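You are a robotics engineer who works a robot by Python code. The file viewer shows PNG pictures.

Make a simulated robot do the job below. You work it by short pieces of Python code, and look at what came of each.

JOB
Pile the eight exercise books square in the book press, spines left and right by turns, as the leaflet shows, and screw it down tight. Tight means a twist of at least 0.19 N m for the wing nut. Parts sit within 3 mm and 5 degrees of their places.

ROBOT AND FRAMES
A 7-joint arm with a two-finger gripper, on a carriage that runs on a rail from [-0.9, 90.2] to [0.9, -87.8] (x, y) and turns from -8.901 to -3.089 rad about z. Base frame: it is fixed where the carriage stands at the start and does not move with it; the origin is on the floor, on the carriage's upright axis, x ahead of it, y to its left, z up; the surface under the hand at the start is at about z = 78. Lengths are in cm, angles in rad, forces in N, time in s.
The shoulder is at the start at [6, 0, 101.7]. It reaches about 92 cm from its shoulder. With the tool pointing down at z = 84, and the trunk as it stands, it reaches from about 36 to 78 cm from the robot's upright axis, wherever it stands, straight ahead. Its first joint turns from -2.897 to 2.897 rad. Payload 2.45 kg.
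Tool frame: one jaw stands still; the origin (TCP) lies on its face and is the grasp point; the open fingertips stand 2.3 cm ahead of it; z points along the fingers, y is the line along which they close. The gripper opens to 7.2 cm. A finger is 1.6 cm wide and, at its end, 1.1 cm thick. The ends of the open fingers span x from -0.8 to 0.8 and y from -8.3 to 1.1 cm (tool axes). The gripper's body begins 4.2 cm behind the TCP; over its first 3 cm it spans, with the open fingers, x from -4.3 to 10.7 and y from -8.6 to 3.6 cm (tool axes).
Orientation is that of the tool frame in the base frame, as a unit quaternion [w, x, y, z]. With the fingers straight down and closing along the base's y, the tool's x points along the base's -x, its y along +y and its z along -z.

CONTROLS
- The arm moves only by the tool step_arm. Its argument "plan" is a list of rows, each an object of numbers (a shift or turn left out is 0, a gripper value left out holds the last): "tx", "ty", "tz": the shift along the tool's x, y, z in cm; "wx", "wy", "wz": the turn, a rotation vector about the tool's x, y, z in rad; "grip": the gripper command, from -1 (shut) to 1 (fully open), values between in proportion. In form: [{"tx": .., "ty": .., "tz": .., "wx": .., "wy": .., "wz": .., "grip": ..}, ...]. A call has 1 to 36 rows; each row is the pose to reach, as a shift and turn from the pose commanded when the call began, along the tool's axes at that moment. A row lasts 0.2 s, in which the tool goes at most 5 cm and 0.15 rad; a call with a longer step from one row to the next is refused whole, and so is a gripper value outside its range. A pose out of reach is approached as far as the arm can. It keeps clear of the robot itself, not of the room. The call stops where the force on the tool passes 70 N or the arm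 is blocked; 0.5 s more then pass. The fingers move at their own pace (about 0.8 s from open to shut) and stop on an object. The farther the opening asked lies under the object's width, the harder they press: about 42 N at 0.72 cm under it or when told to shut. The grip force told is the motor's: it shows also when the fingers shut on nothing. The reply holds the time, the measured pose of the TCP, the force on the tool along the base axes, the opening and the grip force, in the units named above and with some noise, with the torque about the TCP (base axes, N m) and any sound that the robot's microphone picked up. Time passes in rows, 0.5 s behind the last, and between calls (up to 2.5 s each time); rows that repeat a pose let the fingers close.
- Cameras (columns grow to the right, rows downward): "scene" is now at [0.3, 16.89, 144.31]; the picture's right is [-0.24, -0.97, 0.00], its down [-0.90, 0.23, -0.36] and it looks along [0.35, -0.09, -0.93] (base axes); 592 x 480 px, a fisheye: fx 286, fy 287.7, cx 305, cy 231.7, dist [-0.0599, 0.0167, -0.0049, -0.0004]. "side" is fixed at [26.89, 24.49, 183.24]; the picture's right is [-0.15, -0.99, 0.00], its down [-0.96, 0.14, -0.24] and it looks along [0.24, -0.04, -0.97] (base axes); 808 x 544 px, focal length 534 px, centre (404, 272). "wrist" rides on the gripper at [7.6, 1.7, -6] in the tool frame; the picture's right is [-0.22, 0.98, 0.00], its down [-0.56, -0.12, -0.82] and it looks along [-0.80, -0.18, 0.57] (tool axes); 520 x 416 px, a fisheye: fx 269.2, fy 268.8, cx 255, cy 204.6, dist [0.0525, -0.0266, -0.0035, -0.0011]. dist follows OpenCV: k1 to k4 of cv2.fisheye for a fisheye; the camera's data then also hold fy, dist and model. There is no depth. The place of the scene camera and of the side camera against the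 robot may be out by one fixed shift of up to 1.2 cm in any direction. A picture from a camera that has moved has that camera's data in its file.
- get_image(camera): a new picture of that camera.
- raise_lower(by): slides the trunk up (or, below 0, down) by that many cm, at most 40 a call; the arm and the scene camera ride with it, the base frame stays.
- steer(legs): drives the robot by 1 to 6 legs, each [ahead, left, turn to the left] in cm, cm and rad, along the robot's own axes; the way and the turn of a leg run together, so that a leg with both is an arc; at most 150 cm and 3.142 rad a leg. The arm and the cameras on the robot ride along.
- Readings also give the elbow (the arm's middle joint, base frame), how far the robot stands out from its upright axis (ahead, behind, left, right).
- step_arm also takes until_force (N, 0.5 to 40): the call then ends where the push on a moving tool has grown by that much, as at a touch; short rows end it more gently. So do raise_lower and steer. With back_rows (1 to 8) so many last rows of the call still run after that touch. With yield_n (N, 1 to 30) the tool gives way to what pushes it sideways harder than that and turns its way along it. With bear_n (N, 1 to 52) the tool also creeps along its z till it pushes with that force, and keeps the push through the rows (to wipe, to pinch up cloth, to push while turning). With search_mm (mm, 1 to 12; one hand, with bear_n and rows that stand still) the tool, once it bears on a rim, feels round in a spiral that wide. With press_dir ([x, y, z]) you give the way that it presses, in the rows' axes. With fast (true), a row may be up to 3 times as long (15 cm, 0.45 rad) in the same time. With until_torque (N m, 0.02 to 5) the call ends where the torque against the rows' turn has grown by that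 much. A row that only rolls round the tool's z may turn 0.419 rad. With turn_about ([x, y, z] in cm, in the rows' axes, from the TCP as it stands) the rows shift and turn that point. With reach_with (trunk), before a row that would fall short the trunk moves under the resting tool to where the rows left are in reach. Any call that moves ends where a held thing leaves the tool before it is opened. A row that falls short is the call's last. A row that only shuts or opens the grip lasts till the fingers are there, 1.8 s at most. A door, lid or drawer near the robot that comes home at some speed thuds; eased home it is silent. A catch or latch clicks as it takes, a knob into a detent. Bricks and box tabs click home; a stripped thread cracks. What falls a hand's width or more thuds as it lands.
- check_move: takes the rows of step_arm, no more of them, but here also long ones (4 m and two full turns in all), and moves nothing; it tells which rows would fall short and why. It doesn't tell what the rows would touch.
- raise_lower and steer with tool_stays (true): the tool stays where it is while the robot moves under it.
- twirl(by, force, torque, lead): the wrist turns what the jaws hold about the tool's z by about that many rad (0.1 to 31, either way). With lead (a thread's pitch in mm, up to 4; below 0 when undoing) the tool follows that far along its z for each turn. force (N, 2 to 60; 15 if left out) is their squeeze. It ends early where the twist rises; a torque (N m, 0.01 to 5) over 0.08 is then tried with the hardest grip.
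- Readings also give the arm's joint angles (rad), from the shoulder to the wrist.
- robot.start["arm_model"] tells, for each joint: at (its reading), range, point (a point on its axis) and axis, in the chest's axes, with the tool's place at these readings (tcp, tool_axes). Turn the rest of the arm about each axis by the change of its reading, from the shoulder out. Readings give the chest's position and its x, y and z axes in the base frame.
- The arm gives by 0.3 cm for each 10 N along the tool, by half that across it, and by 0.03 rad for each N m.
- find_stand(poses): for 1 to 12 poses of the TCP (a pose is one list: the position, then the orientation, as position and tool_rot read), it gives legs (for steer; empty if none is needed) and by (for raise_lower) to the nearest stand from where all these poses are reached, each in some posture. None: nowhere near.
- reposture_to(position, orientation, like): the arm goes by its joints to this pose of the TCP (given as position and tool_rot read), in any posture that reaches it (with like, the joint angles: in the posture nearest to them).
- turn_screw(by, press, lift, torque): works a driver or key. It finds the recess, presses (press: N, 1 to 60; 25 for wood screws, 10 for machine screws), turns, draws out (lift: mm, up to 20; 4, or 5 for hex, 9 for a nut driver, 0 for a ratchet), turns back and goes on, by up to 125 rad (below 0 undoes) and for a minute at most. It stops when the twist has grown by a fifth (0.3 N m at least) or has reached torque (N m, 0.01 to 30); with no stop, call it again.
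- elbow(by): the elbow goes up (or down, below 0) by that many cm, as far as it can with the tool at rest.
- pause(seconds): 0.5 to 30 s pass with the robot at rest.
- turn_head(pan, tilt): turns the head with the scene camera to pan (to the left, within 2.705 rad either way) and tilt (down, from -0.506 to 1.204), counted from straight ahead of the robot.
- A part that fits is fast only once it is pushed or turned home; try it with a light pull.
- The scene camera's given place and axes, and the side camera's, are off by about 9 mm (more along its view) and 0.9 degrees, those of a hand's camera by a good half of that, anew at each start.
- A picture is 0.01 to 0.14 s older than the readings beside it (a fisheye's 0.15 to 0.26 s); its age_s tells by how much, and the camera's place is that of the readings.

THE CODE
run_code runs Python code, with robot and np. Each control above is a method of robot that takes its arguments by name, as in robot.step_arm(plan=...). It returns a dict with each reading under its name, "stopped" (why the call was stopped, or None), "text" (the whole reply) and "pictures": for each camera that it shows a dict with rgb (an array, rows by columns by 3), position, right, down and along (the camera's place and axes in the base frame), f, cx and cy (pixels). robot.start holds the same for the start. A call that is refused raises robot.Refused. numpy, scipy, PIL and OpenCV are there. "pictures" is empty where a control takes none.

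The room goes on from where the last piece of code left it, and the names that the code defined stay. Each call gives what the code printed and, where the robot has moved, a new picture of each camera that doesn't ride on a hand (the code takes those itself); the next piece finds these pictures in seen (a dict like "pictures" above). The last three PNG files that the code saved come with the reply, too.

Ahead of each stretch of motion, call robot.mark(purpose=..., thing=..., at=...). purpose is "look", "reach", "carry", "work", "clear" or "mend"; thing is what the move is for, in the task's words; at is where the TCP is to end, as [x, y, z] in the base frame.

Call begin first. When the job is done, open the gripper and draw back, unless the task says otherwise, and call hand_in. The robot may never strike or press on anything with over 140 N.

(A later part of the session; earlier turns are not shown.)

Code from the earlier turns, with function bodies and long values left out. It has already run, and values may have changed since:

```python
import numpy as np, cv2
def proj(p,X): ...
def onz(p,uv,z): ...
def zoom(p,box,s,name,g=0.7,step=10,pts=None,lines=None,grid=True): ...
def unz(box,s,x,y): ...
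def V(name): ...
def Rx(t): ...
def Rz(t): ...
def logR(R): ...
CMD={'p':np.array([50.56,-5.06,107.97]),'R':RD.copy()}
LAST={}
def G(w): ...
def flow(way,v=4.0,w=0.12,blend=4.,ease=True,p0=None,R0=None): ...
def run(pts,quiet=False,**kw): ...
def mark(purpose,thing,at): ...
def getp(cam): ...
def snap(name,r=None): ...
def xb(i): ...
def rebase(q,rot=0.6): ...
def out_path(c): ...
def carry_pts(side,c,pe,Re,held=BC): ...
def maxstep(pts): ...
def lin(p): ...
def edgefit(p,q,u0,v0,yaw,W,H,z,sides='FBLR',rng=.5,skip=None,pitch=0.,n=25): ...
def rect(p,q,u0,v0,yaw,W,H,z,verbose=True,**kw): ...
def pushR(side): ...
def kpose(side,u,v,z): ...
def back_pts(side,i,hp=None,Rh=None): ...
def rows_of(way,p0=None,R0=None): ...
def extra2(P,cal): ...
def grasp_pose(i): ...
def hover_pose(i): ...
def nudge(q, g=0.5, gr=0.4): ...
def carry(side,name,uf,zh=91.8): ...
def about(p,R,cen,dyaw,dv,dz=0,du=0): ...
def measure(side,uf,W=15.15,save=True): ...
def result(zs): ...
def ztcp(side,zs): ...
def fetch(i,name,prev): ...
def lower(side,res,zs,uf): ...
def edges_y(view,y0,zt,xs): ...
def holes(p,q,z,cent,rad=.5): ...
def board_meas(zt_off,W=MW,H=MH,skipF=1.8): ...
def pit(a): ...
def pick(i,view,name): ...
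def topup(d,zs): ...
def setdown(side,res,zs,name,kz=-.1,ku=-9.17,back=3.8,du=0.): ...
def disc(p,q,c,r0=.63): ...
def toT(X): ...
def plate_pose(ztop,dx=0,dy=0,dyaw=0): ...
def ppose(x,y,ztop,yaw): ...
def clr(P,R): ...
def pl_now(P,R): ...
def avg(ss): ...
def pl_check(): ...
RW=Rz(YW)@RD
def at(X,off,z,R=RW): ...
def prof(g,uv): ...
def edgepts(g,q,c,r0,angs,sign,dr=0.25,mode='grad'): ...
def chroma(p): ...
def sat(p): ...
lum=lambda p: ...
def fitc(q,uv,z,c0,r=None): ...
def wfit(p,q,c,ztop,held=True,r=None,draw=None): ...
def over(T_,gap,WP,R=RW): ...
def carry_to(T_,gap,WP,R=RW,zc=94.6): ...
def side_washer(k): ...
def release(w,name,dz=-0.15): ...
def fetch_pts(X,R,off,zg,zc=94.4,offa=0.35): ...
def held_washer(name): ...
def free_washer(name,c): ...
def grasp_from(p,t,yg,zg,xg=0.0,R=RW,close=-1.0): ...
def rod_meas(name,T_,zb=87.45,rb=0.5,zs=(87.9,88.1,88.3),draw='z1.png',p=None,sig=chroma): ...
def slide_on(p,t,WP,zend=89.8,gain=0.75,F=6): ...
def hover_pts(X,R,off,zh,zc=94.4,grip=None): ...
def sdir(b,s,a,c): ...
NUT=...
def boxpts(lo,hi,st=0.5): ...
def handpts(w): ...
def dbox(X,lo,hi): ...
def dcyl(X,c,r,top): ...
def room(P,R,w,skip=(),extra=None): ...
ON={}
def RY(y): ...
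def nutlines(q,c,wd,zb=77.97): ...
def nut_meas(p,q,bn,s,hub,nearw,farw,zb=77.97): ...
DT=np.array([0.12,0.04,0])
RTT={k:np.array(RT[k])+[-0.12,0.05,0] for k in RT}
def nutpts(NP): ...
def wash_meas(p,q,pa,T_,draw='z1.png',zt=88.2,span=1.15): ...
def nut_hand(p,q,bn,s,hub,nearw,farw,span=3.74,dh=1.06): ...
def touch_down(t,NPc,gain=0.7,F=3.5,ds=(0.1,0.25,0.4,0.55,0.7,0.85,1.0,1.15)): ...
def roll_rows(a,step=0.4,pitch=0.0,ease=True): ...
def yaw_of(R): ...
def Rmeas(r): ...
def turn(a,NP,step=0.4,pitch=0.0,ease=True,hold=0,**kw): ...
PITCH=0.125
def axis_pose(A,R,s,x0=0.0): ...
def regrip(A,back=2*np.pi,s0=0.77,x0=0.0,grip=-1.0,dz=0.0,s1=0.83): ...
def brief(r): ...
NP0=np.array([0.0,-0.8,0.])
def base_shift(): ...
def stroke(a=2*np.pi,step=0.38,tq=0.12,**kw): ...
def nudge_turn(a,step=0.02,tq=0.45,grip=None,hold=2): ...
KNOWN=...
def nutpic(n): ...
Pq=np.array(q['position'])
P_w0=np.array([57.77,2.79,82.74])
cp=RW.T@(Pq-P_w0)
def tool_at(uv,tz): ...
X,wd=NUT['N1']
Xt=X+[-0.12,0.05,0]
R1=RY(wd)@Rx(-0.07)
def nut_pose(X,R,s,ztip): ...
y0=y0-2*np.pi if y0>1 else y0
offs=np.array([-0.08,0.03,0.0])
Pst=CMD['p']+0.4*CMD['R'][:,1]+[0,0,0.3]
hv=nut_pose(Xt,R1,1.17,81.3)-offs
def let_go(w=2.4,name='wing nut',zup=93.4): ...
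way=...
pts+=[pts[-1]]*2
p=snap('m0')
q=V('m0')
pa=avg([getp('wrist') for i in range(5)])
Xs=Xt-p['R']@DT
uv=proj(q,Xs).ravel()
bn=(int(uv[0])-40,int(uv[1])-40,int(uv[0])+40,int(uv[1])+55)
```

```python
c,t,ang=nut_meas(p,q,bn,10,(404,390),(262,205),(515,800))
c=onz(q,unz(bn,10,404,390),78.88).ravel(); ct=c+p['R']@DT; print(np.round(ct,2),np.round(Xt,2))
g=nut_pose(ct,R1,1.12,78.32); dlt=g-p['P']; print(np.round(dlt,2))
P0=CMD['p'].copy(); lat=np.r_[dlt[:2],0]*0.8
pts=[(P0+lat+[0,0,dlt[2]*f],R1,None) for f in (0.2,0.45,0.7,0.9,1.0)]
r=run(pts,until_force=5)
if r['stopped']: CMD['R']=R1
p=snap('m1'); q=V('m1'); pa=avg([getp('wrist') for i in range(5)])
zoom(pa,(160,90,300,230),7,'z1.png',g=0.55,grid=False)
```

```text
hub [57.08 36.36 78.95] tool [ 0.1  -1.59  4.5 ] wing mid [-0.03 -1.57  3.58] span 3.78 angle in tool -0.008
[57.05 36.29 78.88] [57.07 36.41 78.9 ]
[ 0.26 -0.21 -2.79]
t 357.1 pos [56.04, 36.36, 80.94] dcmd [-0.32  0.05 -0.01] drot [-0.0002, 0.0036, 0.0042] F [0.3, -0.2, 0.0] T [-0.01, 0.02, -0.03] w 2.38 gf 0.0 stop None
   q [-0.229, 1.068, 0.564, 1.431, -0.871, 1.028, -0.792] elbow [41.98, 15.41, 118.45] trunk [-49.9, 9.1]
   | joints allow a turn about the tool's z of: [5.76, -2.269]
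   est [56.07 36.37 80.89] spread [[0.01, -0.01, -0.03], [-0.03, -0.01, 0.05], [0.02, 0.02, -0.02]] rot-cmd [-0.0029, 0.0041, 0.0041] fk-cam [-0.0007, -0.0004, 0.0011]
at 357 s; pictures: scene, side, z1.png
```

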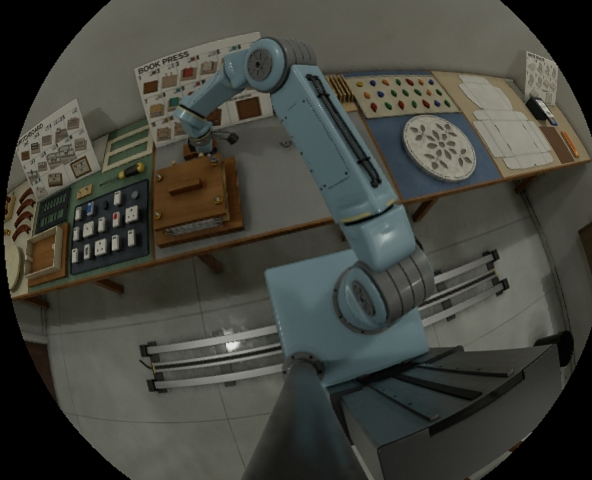

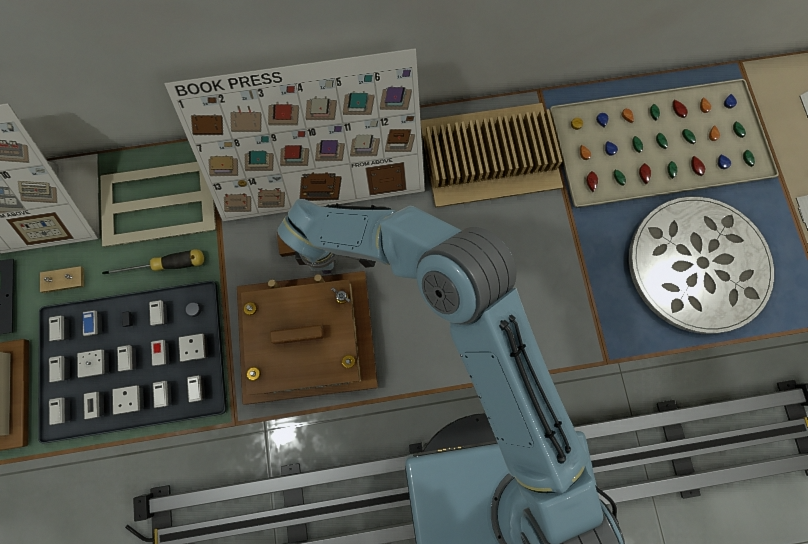

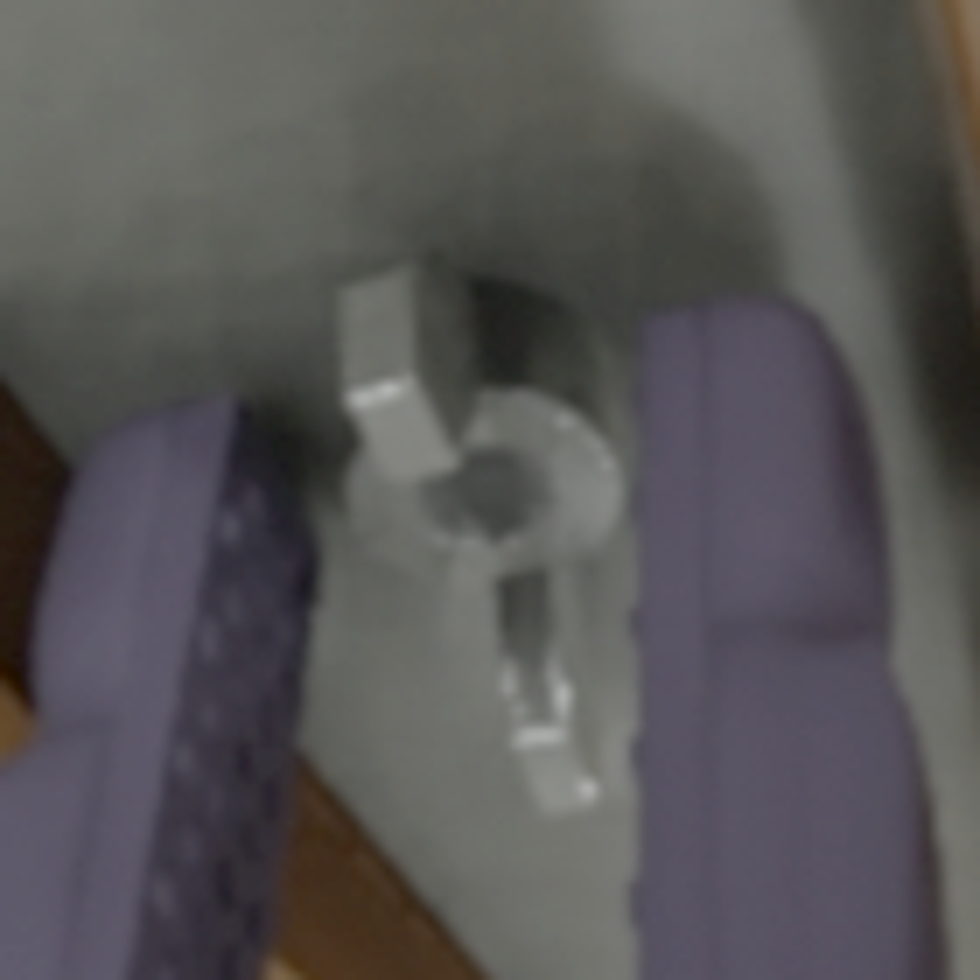

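```python
c,t,ang=nut_meas(p,q,(160,90,300,230),7,(487,490),(375,392),(570,806))
g=CMD['p']+[0,0,-0.17]-0.12*R1[:,1]
r=run([(g,R1,None),(g,R1,-1.0)])
p=snap('m2'); q=V('m2'); pa=avg([getp('wrist') for i in range(5)])
bh=(190,90,280,220); zoom(pa,bh,8,'z1.png',g=0.5,grid=False)
```

```text
hub [57.01 36.28 78.95] tool [-0.01 -1.09  1.86] wing mid [-0.18 -1.1   0.94] span 3.76 angle in tool -0.005
t 357.9 pos [56.21, 36.41, 80.63] dcmd [-0.27  0.11 -0.14] drot [-0.0032, 0.0009, 0.0015] F [0.8, 0.8, 0.3] T [-0.02, -0.03, -0.03] w 1.56 gf 41.8 stop None
   q [-0.232, 1.073, 0.562, 1.424, -0.871, 1.028, -0.794] elbow [41.87, 15.03, 118.31] trunk [-49.9, 9.1]
   | joints allow a turn about the tool's z of: [5.76, -2.269]
   est [56.2  36.43 80.66] spread [[-0.01, 0.03, 0.02], [0.01, -0.02, -0.03], [0.0, -0.02, 0.02]] rot-cmd [-0.0038, 0.0023, 0.0047] fk-cam [0.0014, 0.001, 0.0013]
at 358 s; pictures: scene, side, z1.png
```

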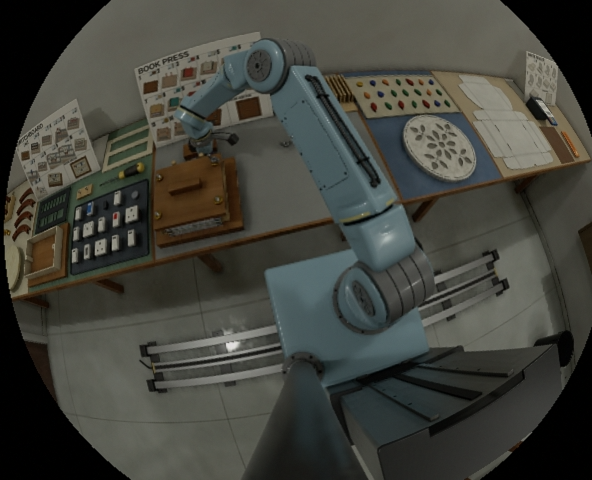

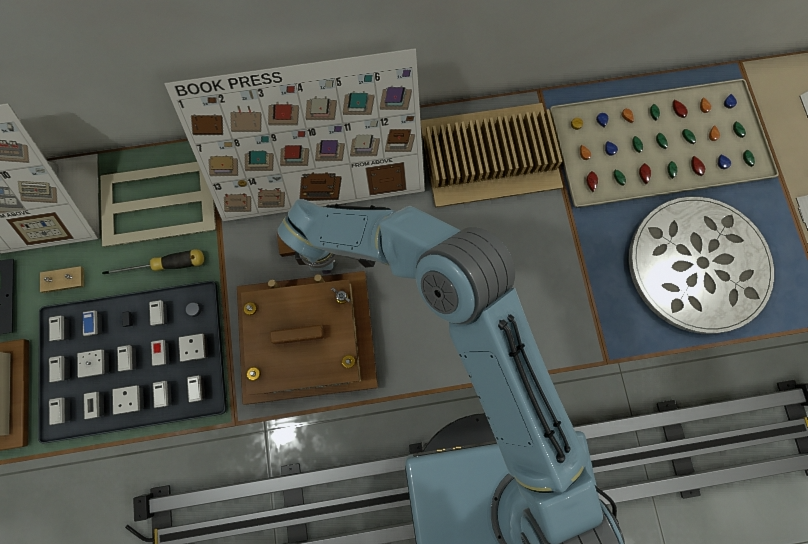

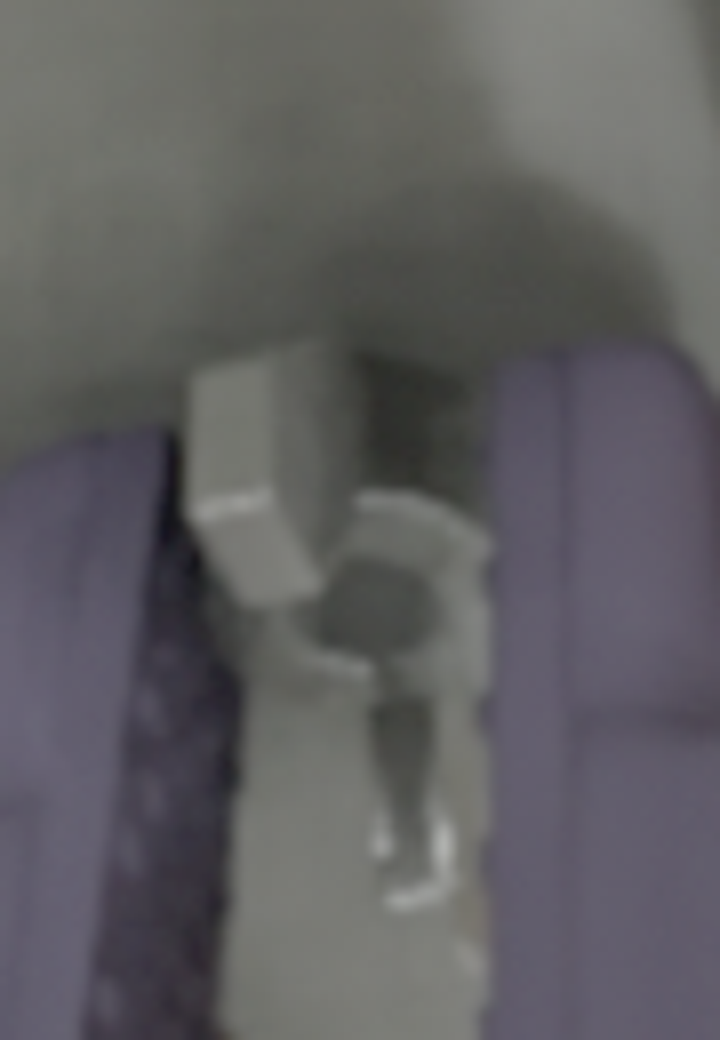

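```python
def nut_in_hand(p,q,bn,s,hub,ztop=78.88):
    t=p['R'].T@(onz(q,unz(bn,s,*hub),ztop).ravel()-p['P']); cp=p['R'].T@(np.array(q['position'])-p['P'])
    yw=-LAST['r']['gripper_width']/2-0.04; t2=cp+(t-cp)*(yw-cp[1])/(t[1]-cp[1]); print('by height',np.round(t,2),'by width',np.round(t2,2)); return 0.6*t+0.4*t2
h=nut_in_hand(p,q,bh,8,(372,607)); NPc=h+[0,0,0.94]; NP=NPc+DT; print(NPc)
del NUT['N1']
ys=4.1; Rs=RY(ys); T_=RTT['FL']; off=np.array([-0.2,0.08,-0.05])
e=over(T_,0.55,NP,Rs)-off; P0=CMD['p'].copy()
way=[(P0+[0.15,0,4.5],R1,None,2.5),(np.array([55.6,37.2,93.0]),RY(1.9),None,3.6),(np.array([46,43.5,94.9]),RY(3.1),None,3.6),(e+[1.5,-1.0,1.7],RY(ys-0.08),None,3.0),(e,Rs,None,1.2)]
pts=flow(way,v=3.6,w=0.28,blend=3.0); pts+= [pts[-1]]*2
for P,R,g in pts: print(np.round(P,1),round(yaw_of(R),2),room(P,R,1.55,(),nutpts(NP)))
A_=e+Rs@NP
print(robot.check_move(plan=rows_of(pts+[(A_-Rs@Rz(a)@NP,Rs@Rz(a),None) for a in np.linspace(0.6,2*np.pi,11)]))['text'])
```

```text
by height [-0.29 -0.86  1.73] by width [-0.17 -0.82  1.61]
[-0.24 -0.84  2.62]
[56.5 36.3 81.5] 1.48 [('block', 0.68), ('peg-1', 0.66), ('block', 1.93)]
[56.6 36.3 83.6] 1.48 [('block', 1.1), ('peg-1', 0.87), ('block', 2.05)]
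[56.5 36.4 86.4] 1.55 [('peg-1', 2.12), ('peg-1', 3.22), ('base', 3.6)]
[56.1 36.8 89.6] 1.71 [('peg-1', 1.96), ('BR', 5.01), ('peg-1', 3.25)]
[55.3 37.4 92.4] 1.92 [('peg-1', 2.69), ('BR', 7.05), ('peg-1', 3.29)]
[53.5 38.6 93.4] 2.16 [('peg-1', 3.45), ('BR', 7.74), ('peg-1', 3.48)]
[51.4 40.  93.8] 2.43 [('peg-1', 3.96), ('BR', 8.08), ('pile', 3.71)]
[49.3 41.4 94.3] 2.69 [('pile', 4.38), ('handle', 8.38), ('pile', 4.13)]
[47.2 42.7 94.7] 2.96 [('handle', 3.6), ('handle', 8.76), ('handle', 3.2)]
[45.1 44.2 94.8] -3.06 [('handle', 2.42), ('handle', 8.88), ('handle', 2.15)]
[43.  45.7 94.6] -2.8 [('handle', 2.12), ('handle', 8.69), ('handle', 1.87)]
[41.  47.2 94.4] -2.53 [('handle', 1.92), ('handle', 8.49), ('handle', 1.95)]
[39.2 48.5 94.1] -2.31 [('handle', 2.37), ('handle', 8.16), ('FL', 2.22)]
[38.2 49.2 93.4] -2.23 [('FL', 1.79), ('handle', 7.54), ('FL', 1.54)]
[37.6 49.6 92.7] -2.2 [('FL', 1.11), ('handle', 6.96), ('FL', 0.86)]
[37.4 49.7 92.5] -2.18 [('FL', 0.85), ('handle', 6.77), ('FL', 0.6)]
[37.4 49.7 92.5] -2.18 [('FL', 0.85), ('handle', 6.77), ('FL', 0.6)]
[37.4 49.7 92.5] -2.18 [('FL', 0.85), ('handle', 6.77), ('FL', 0.6)]
every row is in reach
at 358 s; pictures: scene, side
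```

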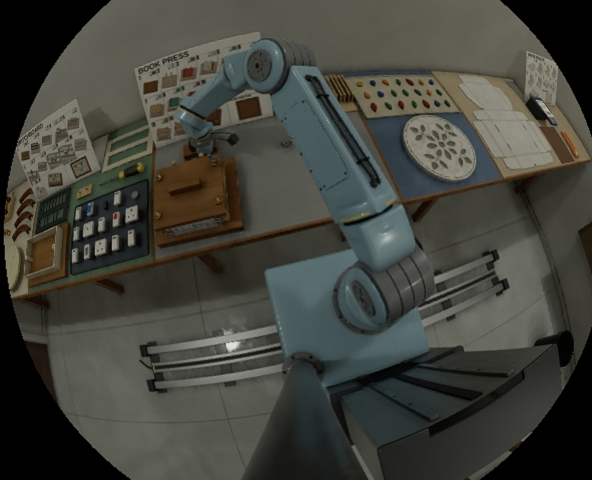

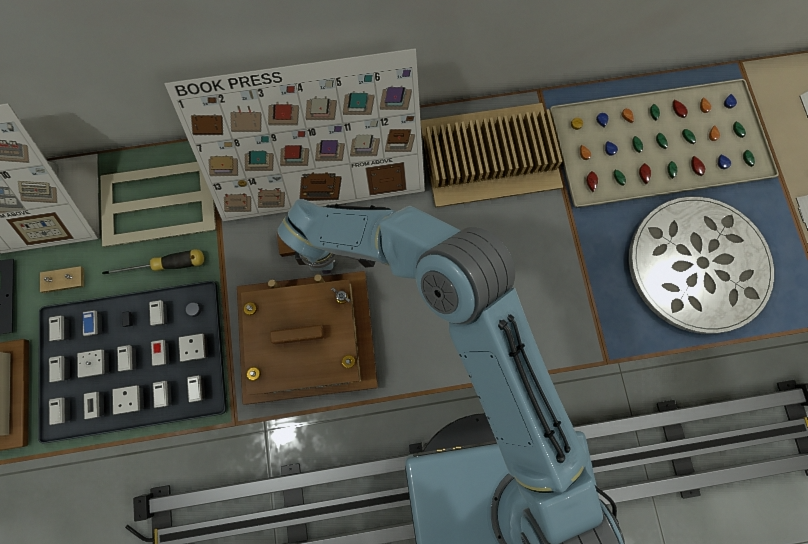

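```python
mark('carry','wing nut',over(T_,0,NP,Rs))
r=run(pts,fast=True)
p=snap('m3'); q=V('m3'); pa=avg([getp('wrist') for i in range(6)])
c,t=wash_meas(p,q,pa,T_-p['R']@DT)
```

```text
t 361.9 pos [36.99, 49.67, 92.67] dcmd [-0.4  -0.06  0.2 ] drot [-0.0018, 0.0035, 0.0065] F [-1.0, 0.3, 0.5] T [0.02, 0.01, -0.03] w 1.56 gf 41.7 stop None
   q [-0.365, 0.934, 1.005, 1.651, -1.23, 1.267, -2.817] elbow [36.51, 19.85, 123.93] trunk [-49.9, 9.1]
   | mean force: [0.05, -0.27, -0.35]
   | joints allow a turn about the tool's z of: [6.283, -0.175]
   est [37.09 49.7  92.63] spread [[0.05, -0.01, -0.03], [-0.1, -0.03, 0.04], [0.05, 0.03, -0.01]] rot-cmd [-0.002, 0.0039, 0.0082] fk-cam [-0.0022, -0.0003, -0.003]
washer [36.22 50.   88.2 ] tool [-0.23 -0.88  4.43] sd 0.01 free r 1.098
at 362 s; pictures: scene, side, z1.png
```

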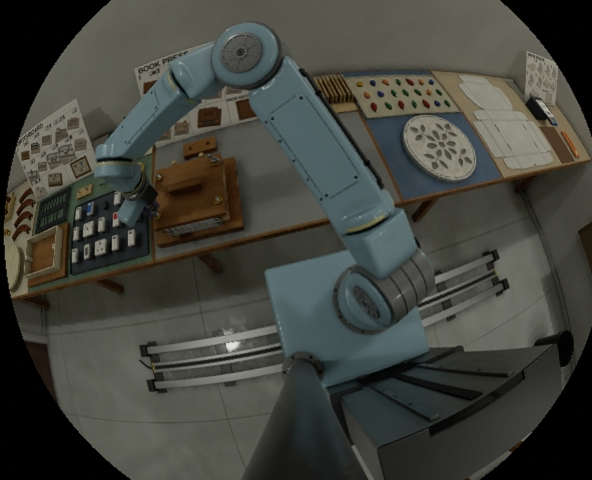

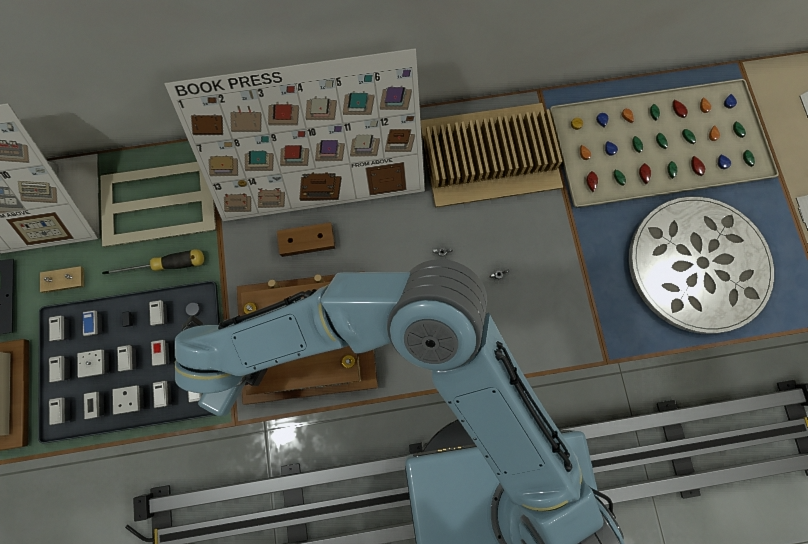

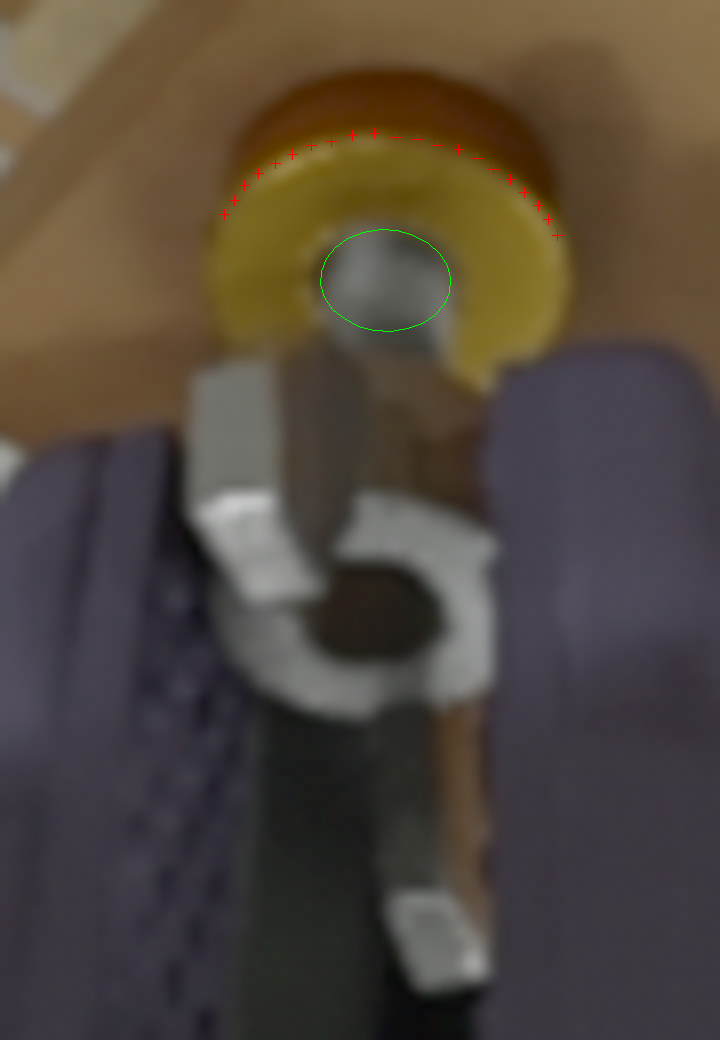

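```python
r=touch_down(t,NPc,ds=(0.25,0.55,0.8,1.0,1.15,1.3,1.45,1.6))
p=snap('m4'); q=V('m4'); pa=avg([getp('wrist') for i in range(6)]); c,t=wash_meas(p,q,pa,c,span=1.0)
```

```text
t 363.5 pos [37.15, 49.6, 91.45] dcmd [-0.24 -0.13 -1.02] drot [-0.0018, 0.0035, 0.0065] F [1.4, -0.5, -0.2] T [-0.03, -0.01, 0.0] w 1.56 gf 41.6 stop stopped in row 6: the force on the tool changed by as much as was asked; the commanded pose now lies on the row's line, as far along as the tool got
   q [-0.37, 0.948, 0.995, 1.656, -1.239, 1.248, -2.801] elbow [36.3, 20.01, 123.49] trunk [-49.9, 9.1]
   | joints allow a turn about the tool's z of: [6.283, -0.175]
   | stopped in row 6: the force on the tool changed by as much as was asked; the commanded pose now lies on the row's line, as far along as the tool got
   est [37.12 49.74 91.55] spread [[0.03, -0.0, 0.07], [0.03, -0.14, -0.1], [-0.06, 0.14, 0.03]] rot-cmd [-0.0016, 0.0041, 0.0075] fk-cam [-0.0019, -0.0013, -0.0015]
washer [36.3  50.06 88.2 ] tool [-0.19 -0.85  3.35] sd 0.048 free r 1.052
at 363 s; pictures: scene, side, z1.png
```

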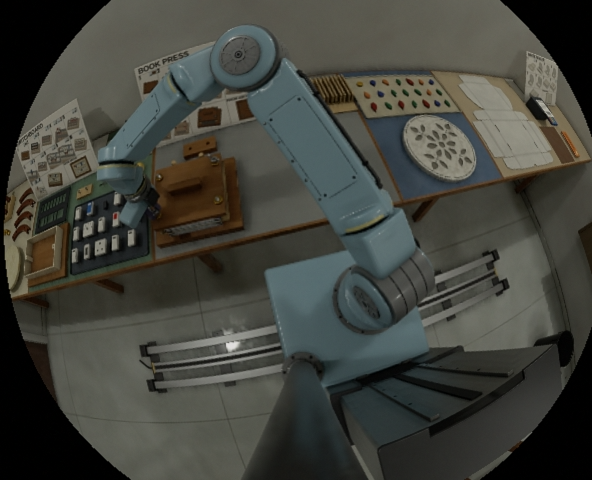

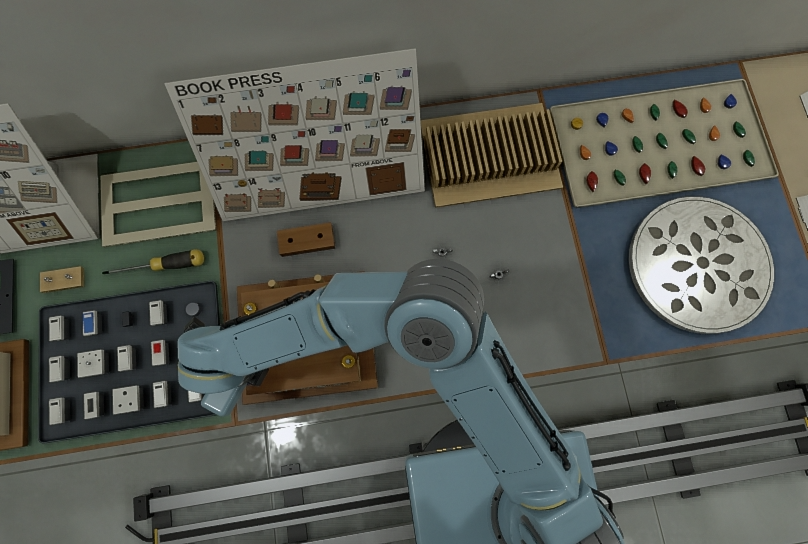

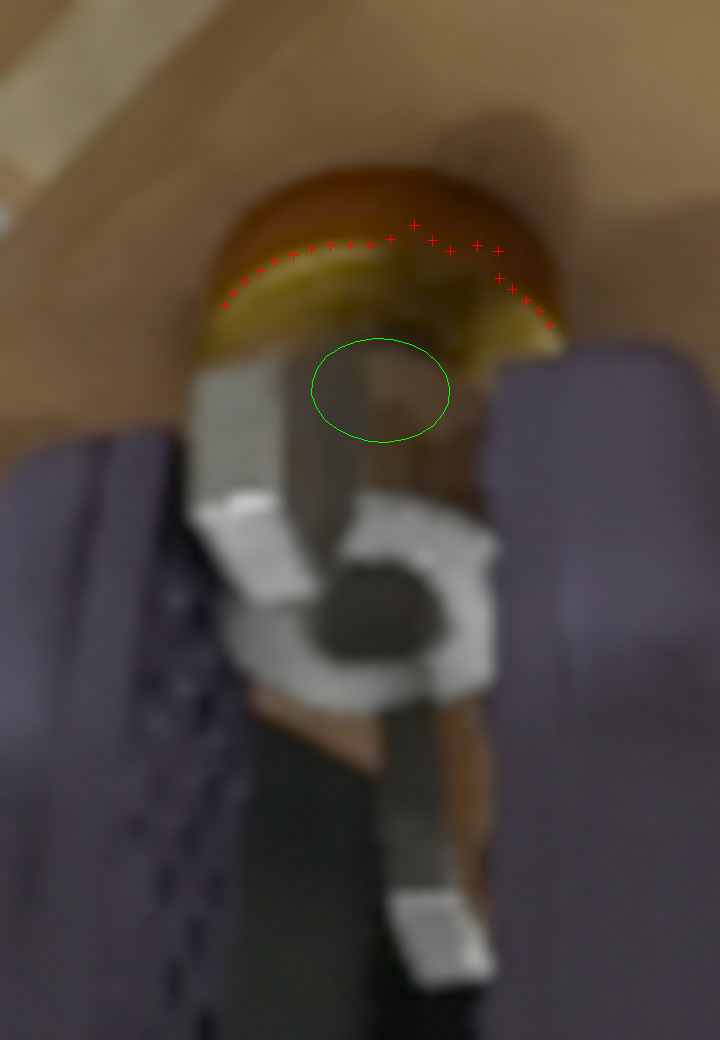

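```python
def first_turn(NP):
    mark('work','wing nut',CMD['p'])
    r,d=turn(3.5,NP,step=0.148,ease=False,bear_n=4,until_torque=0.12)
    if r['stopped']: return r
    a=2*np.pi-3.5; rows=roll_rows(a,0.3,PITCH); up=0.03*r['wrist_force'][2]+0.13
    rows+=[{'wz':a,'tz':rows[-1]['tz']-up}]*3; P0,R0=CMD['p'].copy(),CMD['R'].copy()
    r=robot.step_arm(plan=rows,turn_about=[float(x) for x in NP],fast=True); LAST['r']=r
    CMD['R']=R0@Rz(a); CMD['p']=P0+R0@NP-CMD['R']@NP+R0[:,2]*rows[-1]['tz']
    brief(r); print('pull, mean force',r.get('mean force')); return r
r=first_turn(NP)
p=snap('m5'); q=V('m5'); pa=avg([getp('wrist') for i in range(6)]); c,t=wash_meas(p,q,pa,T_-p['R']@DT,span=0.9)
```

```text
t 370.4 turned 3.5 axis [36.44 50.08 88.85] TCPz 91.47 F [ 3.8 -0.6  2. ] Ftool [-2.8 -2.6 -2. ] T [-0.04, -0.23, 0.07] Tz(axis) 0.05 w 1.56 q [-0.75, 0.735, 0.367, 1.655, -0.59, 0.953, 0.414] stop None
t 373.2 pos [37.12, 49.72, 91.52] F [1.9, -1.3, 2.5] T [-0.02, -0.06, 0.03] w 1.56 gf 41.9 q [-1.197, 0.731, -0.356, 1.662, 0.077, 0.944, 2.632] None
pull, mean force [3.21, -1.28, 2.4]
   est [37.13 49.76 91.5 ] spread [[0.03, -0.1, -0.0], [-0.01, -0.04, 0.02], [-0.02, 0.15, -0.02]] rot-cmd [-0.0007, 0.0006, -0.0005] fk-cam [-0.0009, 0.0002, -0.0023]
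washer [36.37 50.02 88.2 ] tool [-0.23 -0.77  3.3 ] sd 0.067 free r 1.105
at 373 s; pictures: scene, side, z1.png
```

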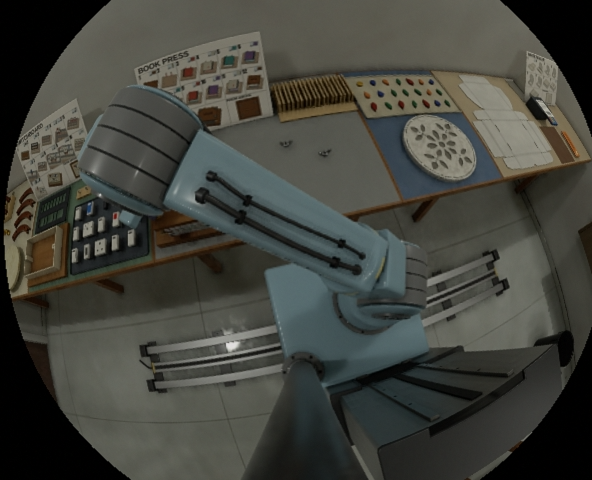

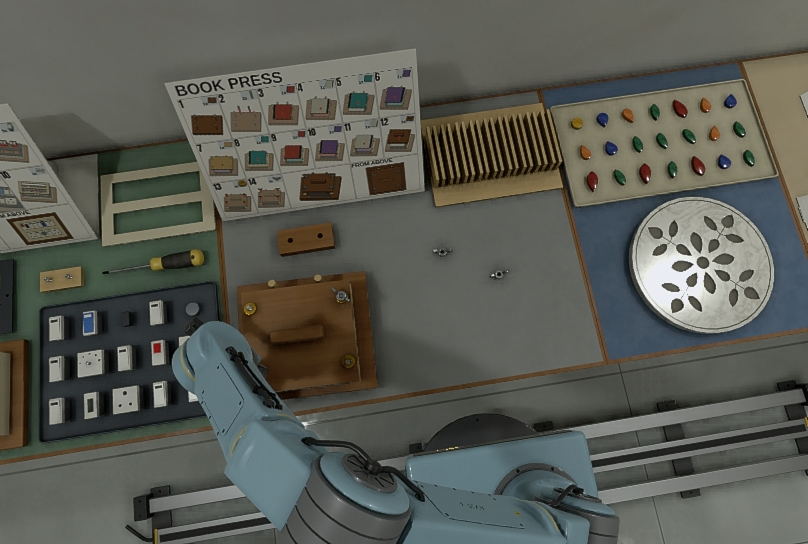

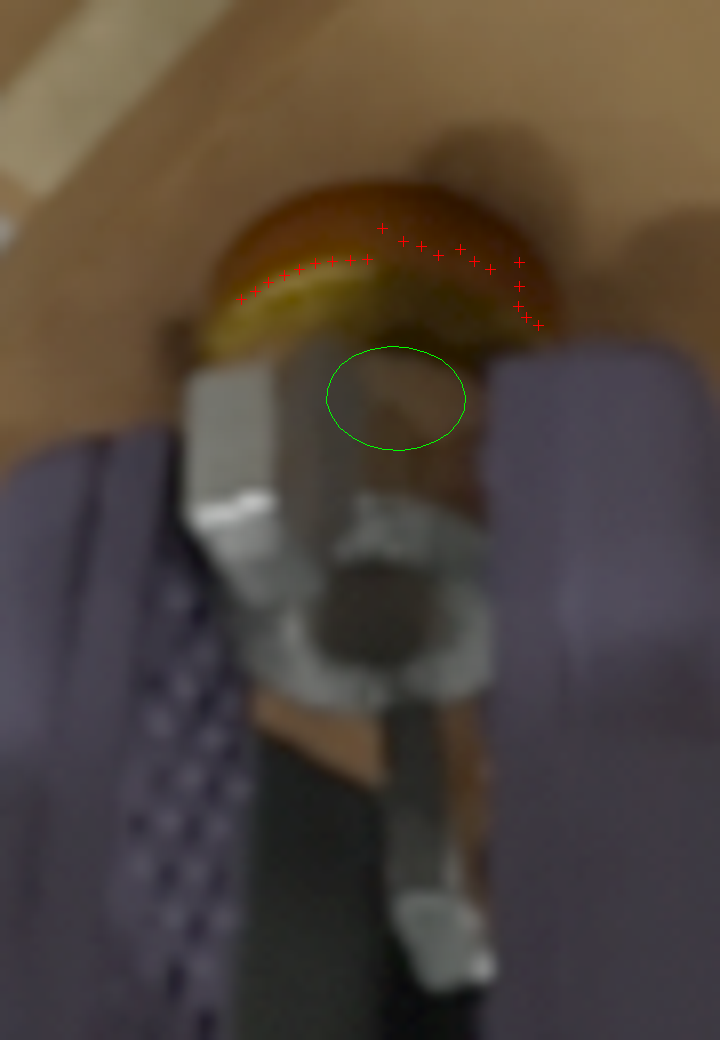

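```python
F=np.array(r['mean force']); A=CMD['p']+CMD['R']@np.r_[NP[:2],0]+0.015*np.r_[F[:2],0]; print(A)
def cycles(A,n,x0=0.0,dz0=0.0):
    for i in range(n):
        r=regrip(A,grip=G(1.15),dz=dz0 if i==0 else 0,x0=x0 if i==0 else 0); brief(r)
        if r['stopped'] or not 1.4<r['gripper_width']<1.7: return r
        r,d=stroke(tq=0.1)
        if r['stopped']: return r
    return r
r=cycles(A,2,x0=NP[0],dz0=0.0)
p=snap('m6'); q=V('m6'); pa=avg([getp('wrist') for i in range(6)]); zoom(pa,(190,90,280,220),8,'z1.png',g=0.6,grid=False)
```

```text
[36.47 49.94 91.6 ]
t 379.2 pos [37.02, 49.69, 91.33] F [0.3, -0.2, 0.5] T [0.01, -0.02, 0.01] w 1.61 gf 24.2 q [-0.305, 1.047, 1.155, 1.663, -1.429, 1.381, -2.754] None
t 385.8 turned 6.28 axis [36.43 50.1  91.37] TCPz 91.36 F [ 0.4 -1.3 -0.1] Ftool [-0.8  1.1  0.1] T [-0.01, 0.07, -0.03] Tz(axis) -0.037 w 1.61 q [-0.86, 0.71, 0.15, 1.66, -0.372, 0.916, 3.005] stop None
t 391.4 pos [37.08, 49.64, 91.35] F [1.4, -1.6, 0.2] T [-0.06, -0.09, 0.04] w 1.61 gf 24.6 q [-0.319, 1.026, 1.119, 1.662, -1.384, 1.347, -2.763] None
t 395.4 turned 6.28 axis [36.37 50.08 91.14] TCPz 91.13 F [-0.9 -0.9  0.3] Ftool [-1.3 -0.2 -0.3] T [-0.04, -0.04, 0.04] Tz(axis) 0.03 w 1.61 q [-0.86, 0.71, 0.15, 1.663, -0.37, 0.909, 3.009] stop None
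   est [37.11 49.69 91.19] spread [[0.04, -0.04, 0.07], [-0.08, -0.07, -0.06], [0.04, 0.11, -0.01]] rot-cmd [0.0007, 0.0063, 0.0023] fk-cam [0.0022, -0.0006, -0.0009]
at 395 s; pictures: scene, side, z1.png
```

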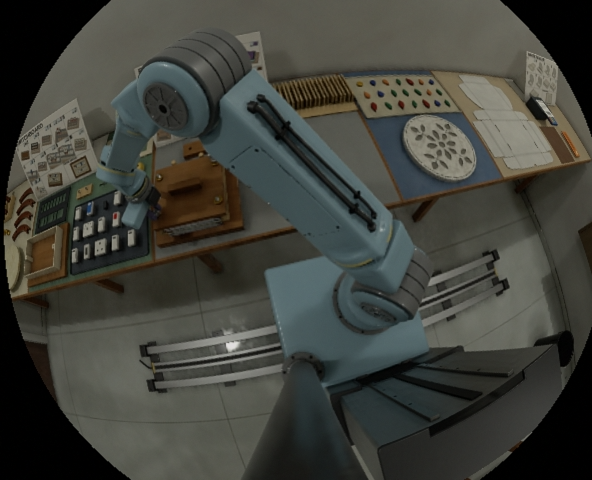

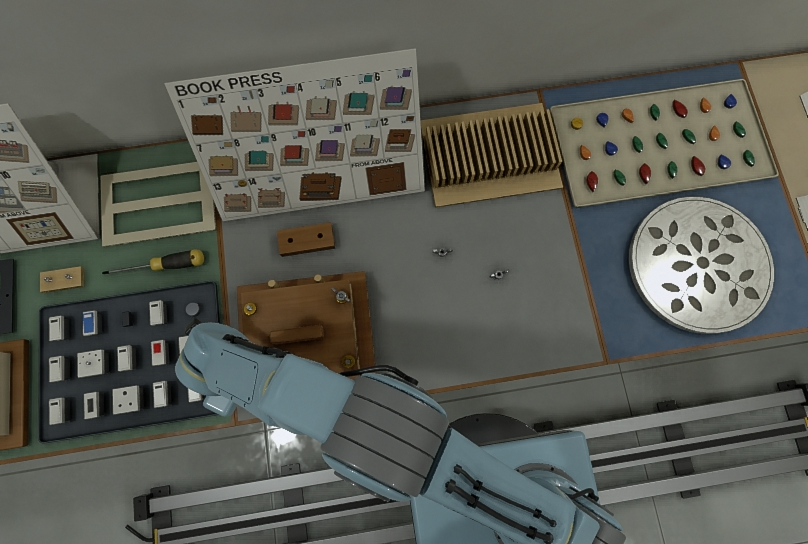

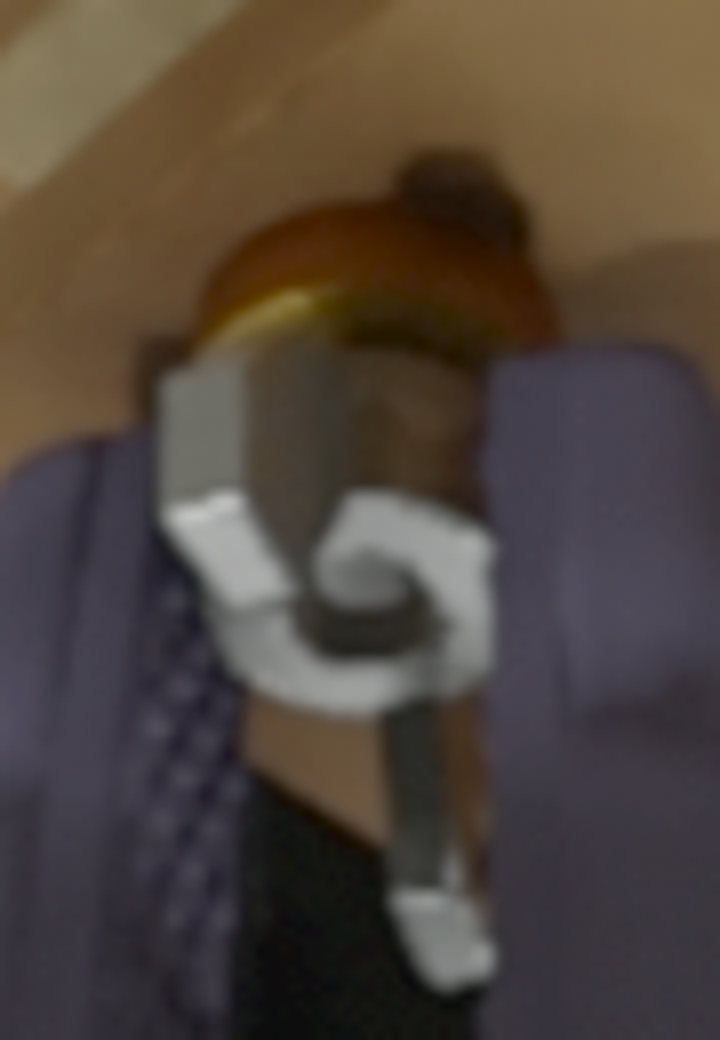

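```python
def seat(afast,tq=0.13,slow=0.14,total=2*np.pi):
    s=[0.19]; 
    while s[-1]+0.38<afast: s.append(s[-1]+0.38)
    s.append(s[-1]+0.25)
    while s[-1]+slow<total and len(s)<36: s.append(s[-1]+slow)
    rows=[{'wz':float(x),'tz':float(x/(2*np.pi)*PITCH)} for x in s]; P0,R0=CMD['p'].copy(),CMD['R'].copy()
    r=robot.step_arm(plan=rows,turn_about=[float(x) for x in NP0],until_torque=tq,fast=True); LAST['r']=r
    a=s[-1]
    if r['stopped']:
        import re; n=int(re.search(r'row (\d+)',r['stopped']).group(1)); a=s[n-1]; a+=logR((R0@Rz(a)).T@Rmeas(r))[2]
    CMD['R']=R0@Rz(a); CMD['p']=P0+R0@NP0-CMD['R']@NP0+R0[:,2]*PITCH*a/(2*np.pi)
    print('turned',round(a,2)); brief(r); extra=[l for l in r['text'].split('\n') if l.split(':')[0] not in KNOWN]; print(extra); return r,a
r=regrip(A,grip=-1.0); brief(r)
r,a=seat(2.6)
pa0=nutpic('z1.png')
```

```text
t 400.8 pos [37.16, 49.61, 91.11] F [0.7, -0.5, 0.3] T [-0.03, -0.01, -0.06] w 1.56 gf 41.5 q [-0.33, 1.011, 1.094, 1.662, -1.361, 1.325, -2.763] None
turned 6.22
t 408.2 pos [37.18, 49.65, 91.14] F [-1.4, -0.7, -0.4] T [-0.05, 0.01, -0.04] w 1.48 gf 41.9 q [-0.915, 0.71, 0.07, 1.663, -0.295, 0.899, 2.894] None
[]
at 408 s; pictures: scene, side, z1.png
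```

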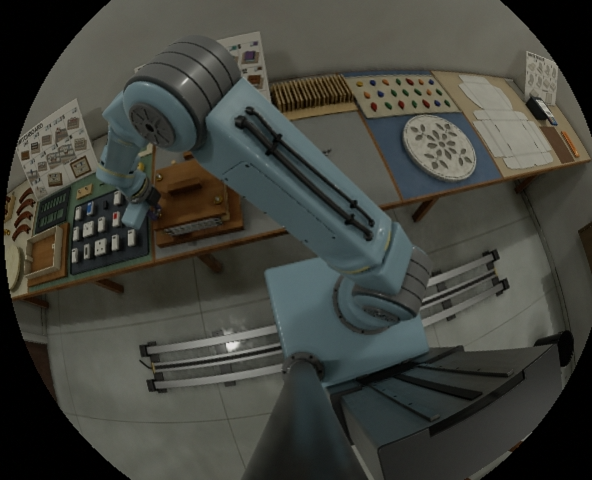

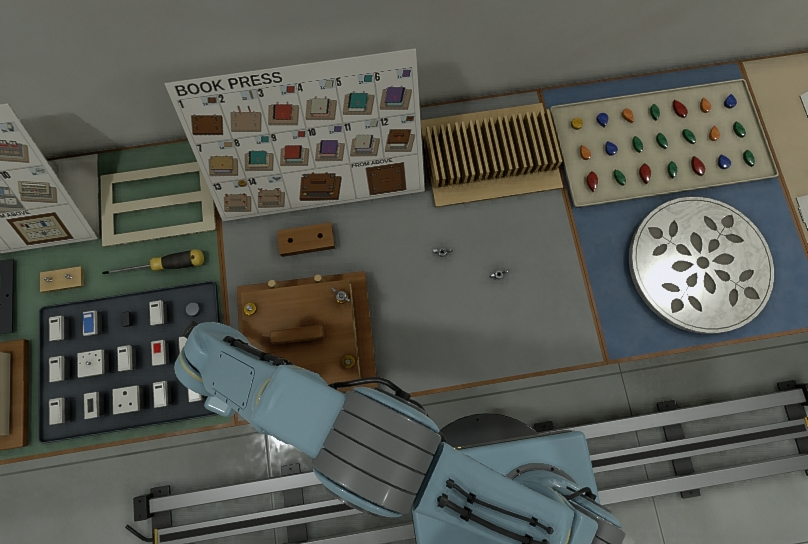

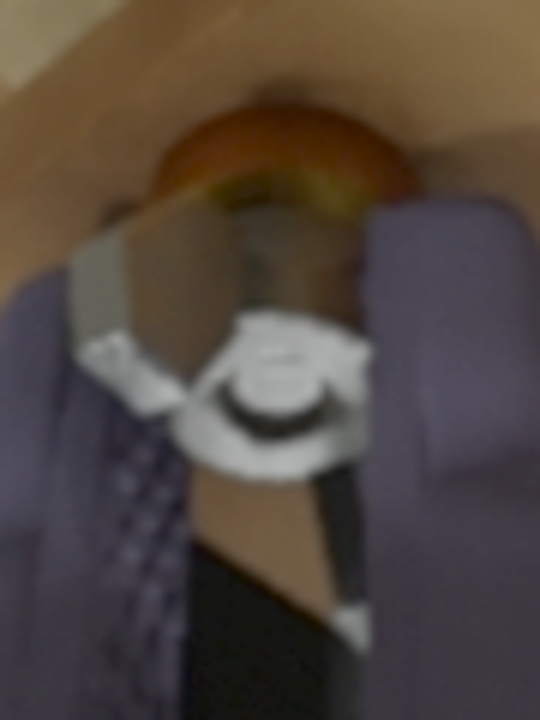

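```python
r,Tz=nudge_turn(0.2,step=0.05,tq=0.36,hold=1)
pa1=nutpic('z2.png')
```

```text
t 409.7 turned 0.2 yaw -2.31 F [1.2, 1.9, 0.8] T [-0.01, -0.08, 0.18] Tz(axis) 0.198 w 1.48 gf 41.6 q7 2.967 None
at 410 s; pictures: scene, side, z2.png
```

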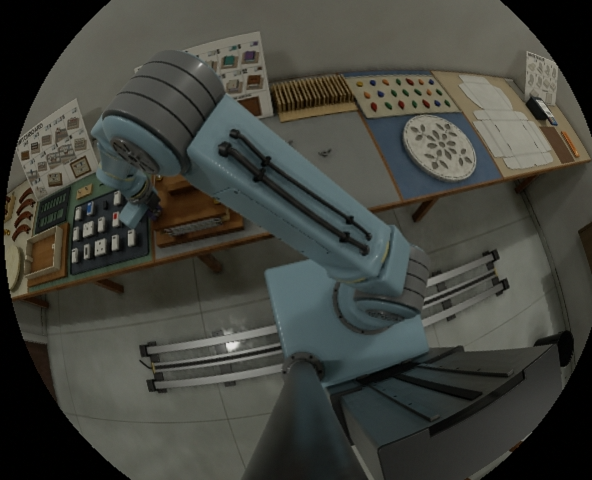

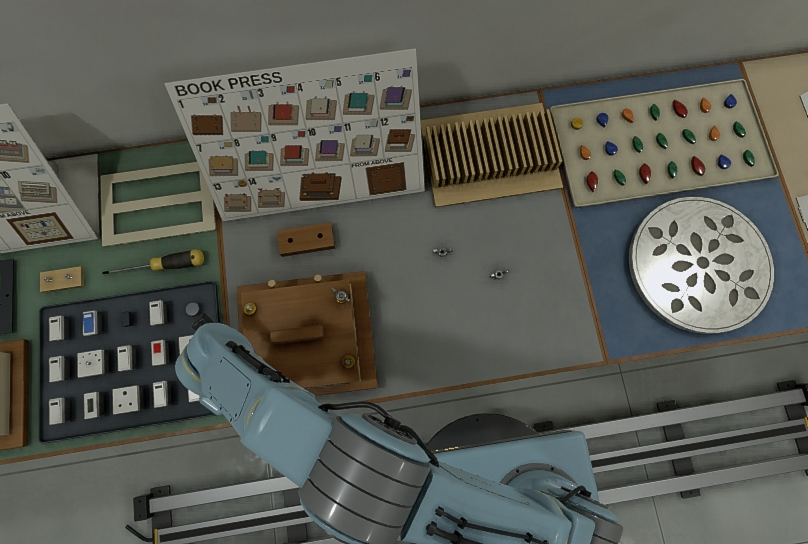

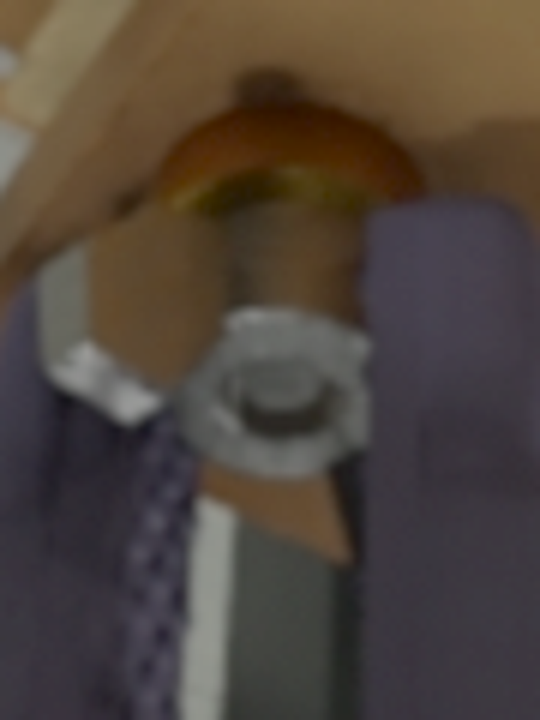

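```python
r,Tz=nudge_turn(0.17,step=0.045,tq=0.22,hold=1)
pa1=nutpic('z2.png')
```

```text
t 412.1 turned 0.17 yaw -2.477 F [0.1, -1.6, -2.9] T [-0.07, 0.01, 0.32] Tz(axis) 0.313 w 1.48 gf 41.5 q7 3.007 None
at 412 s; pictures: scene, side, z2.png
```

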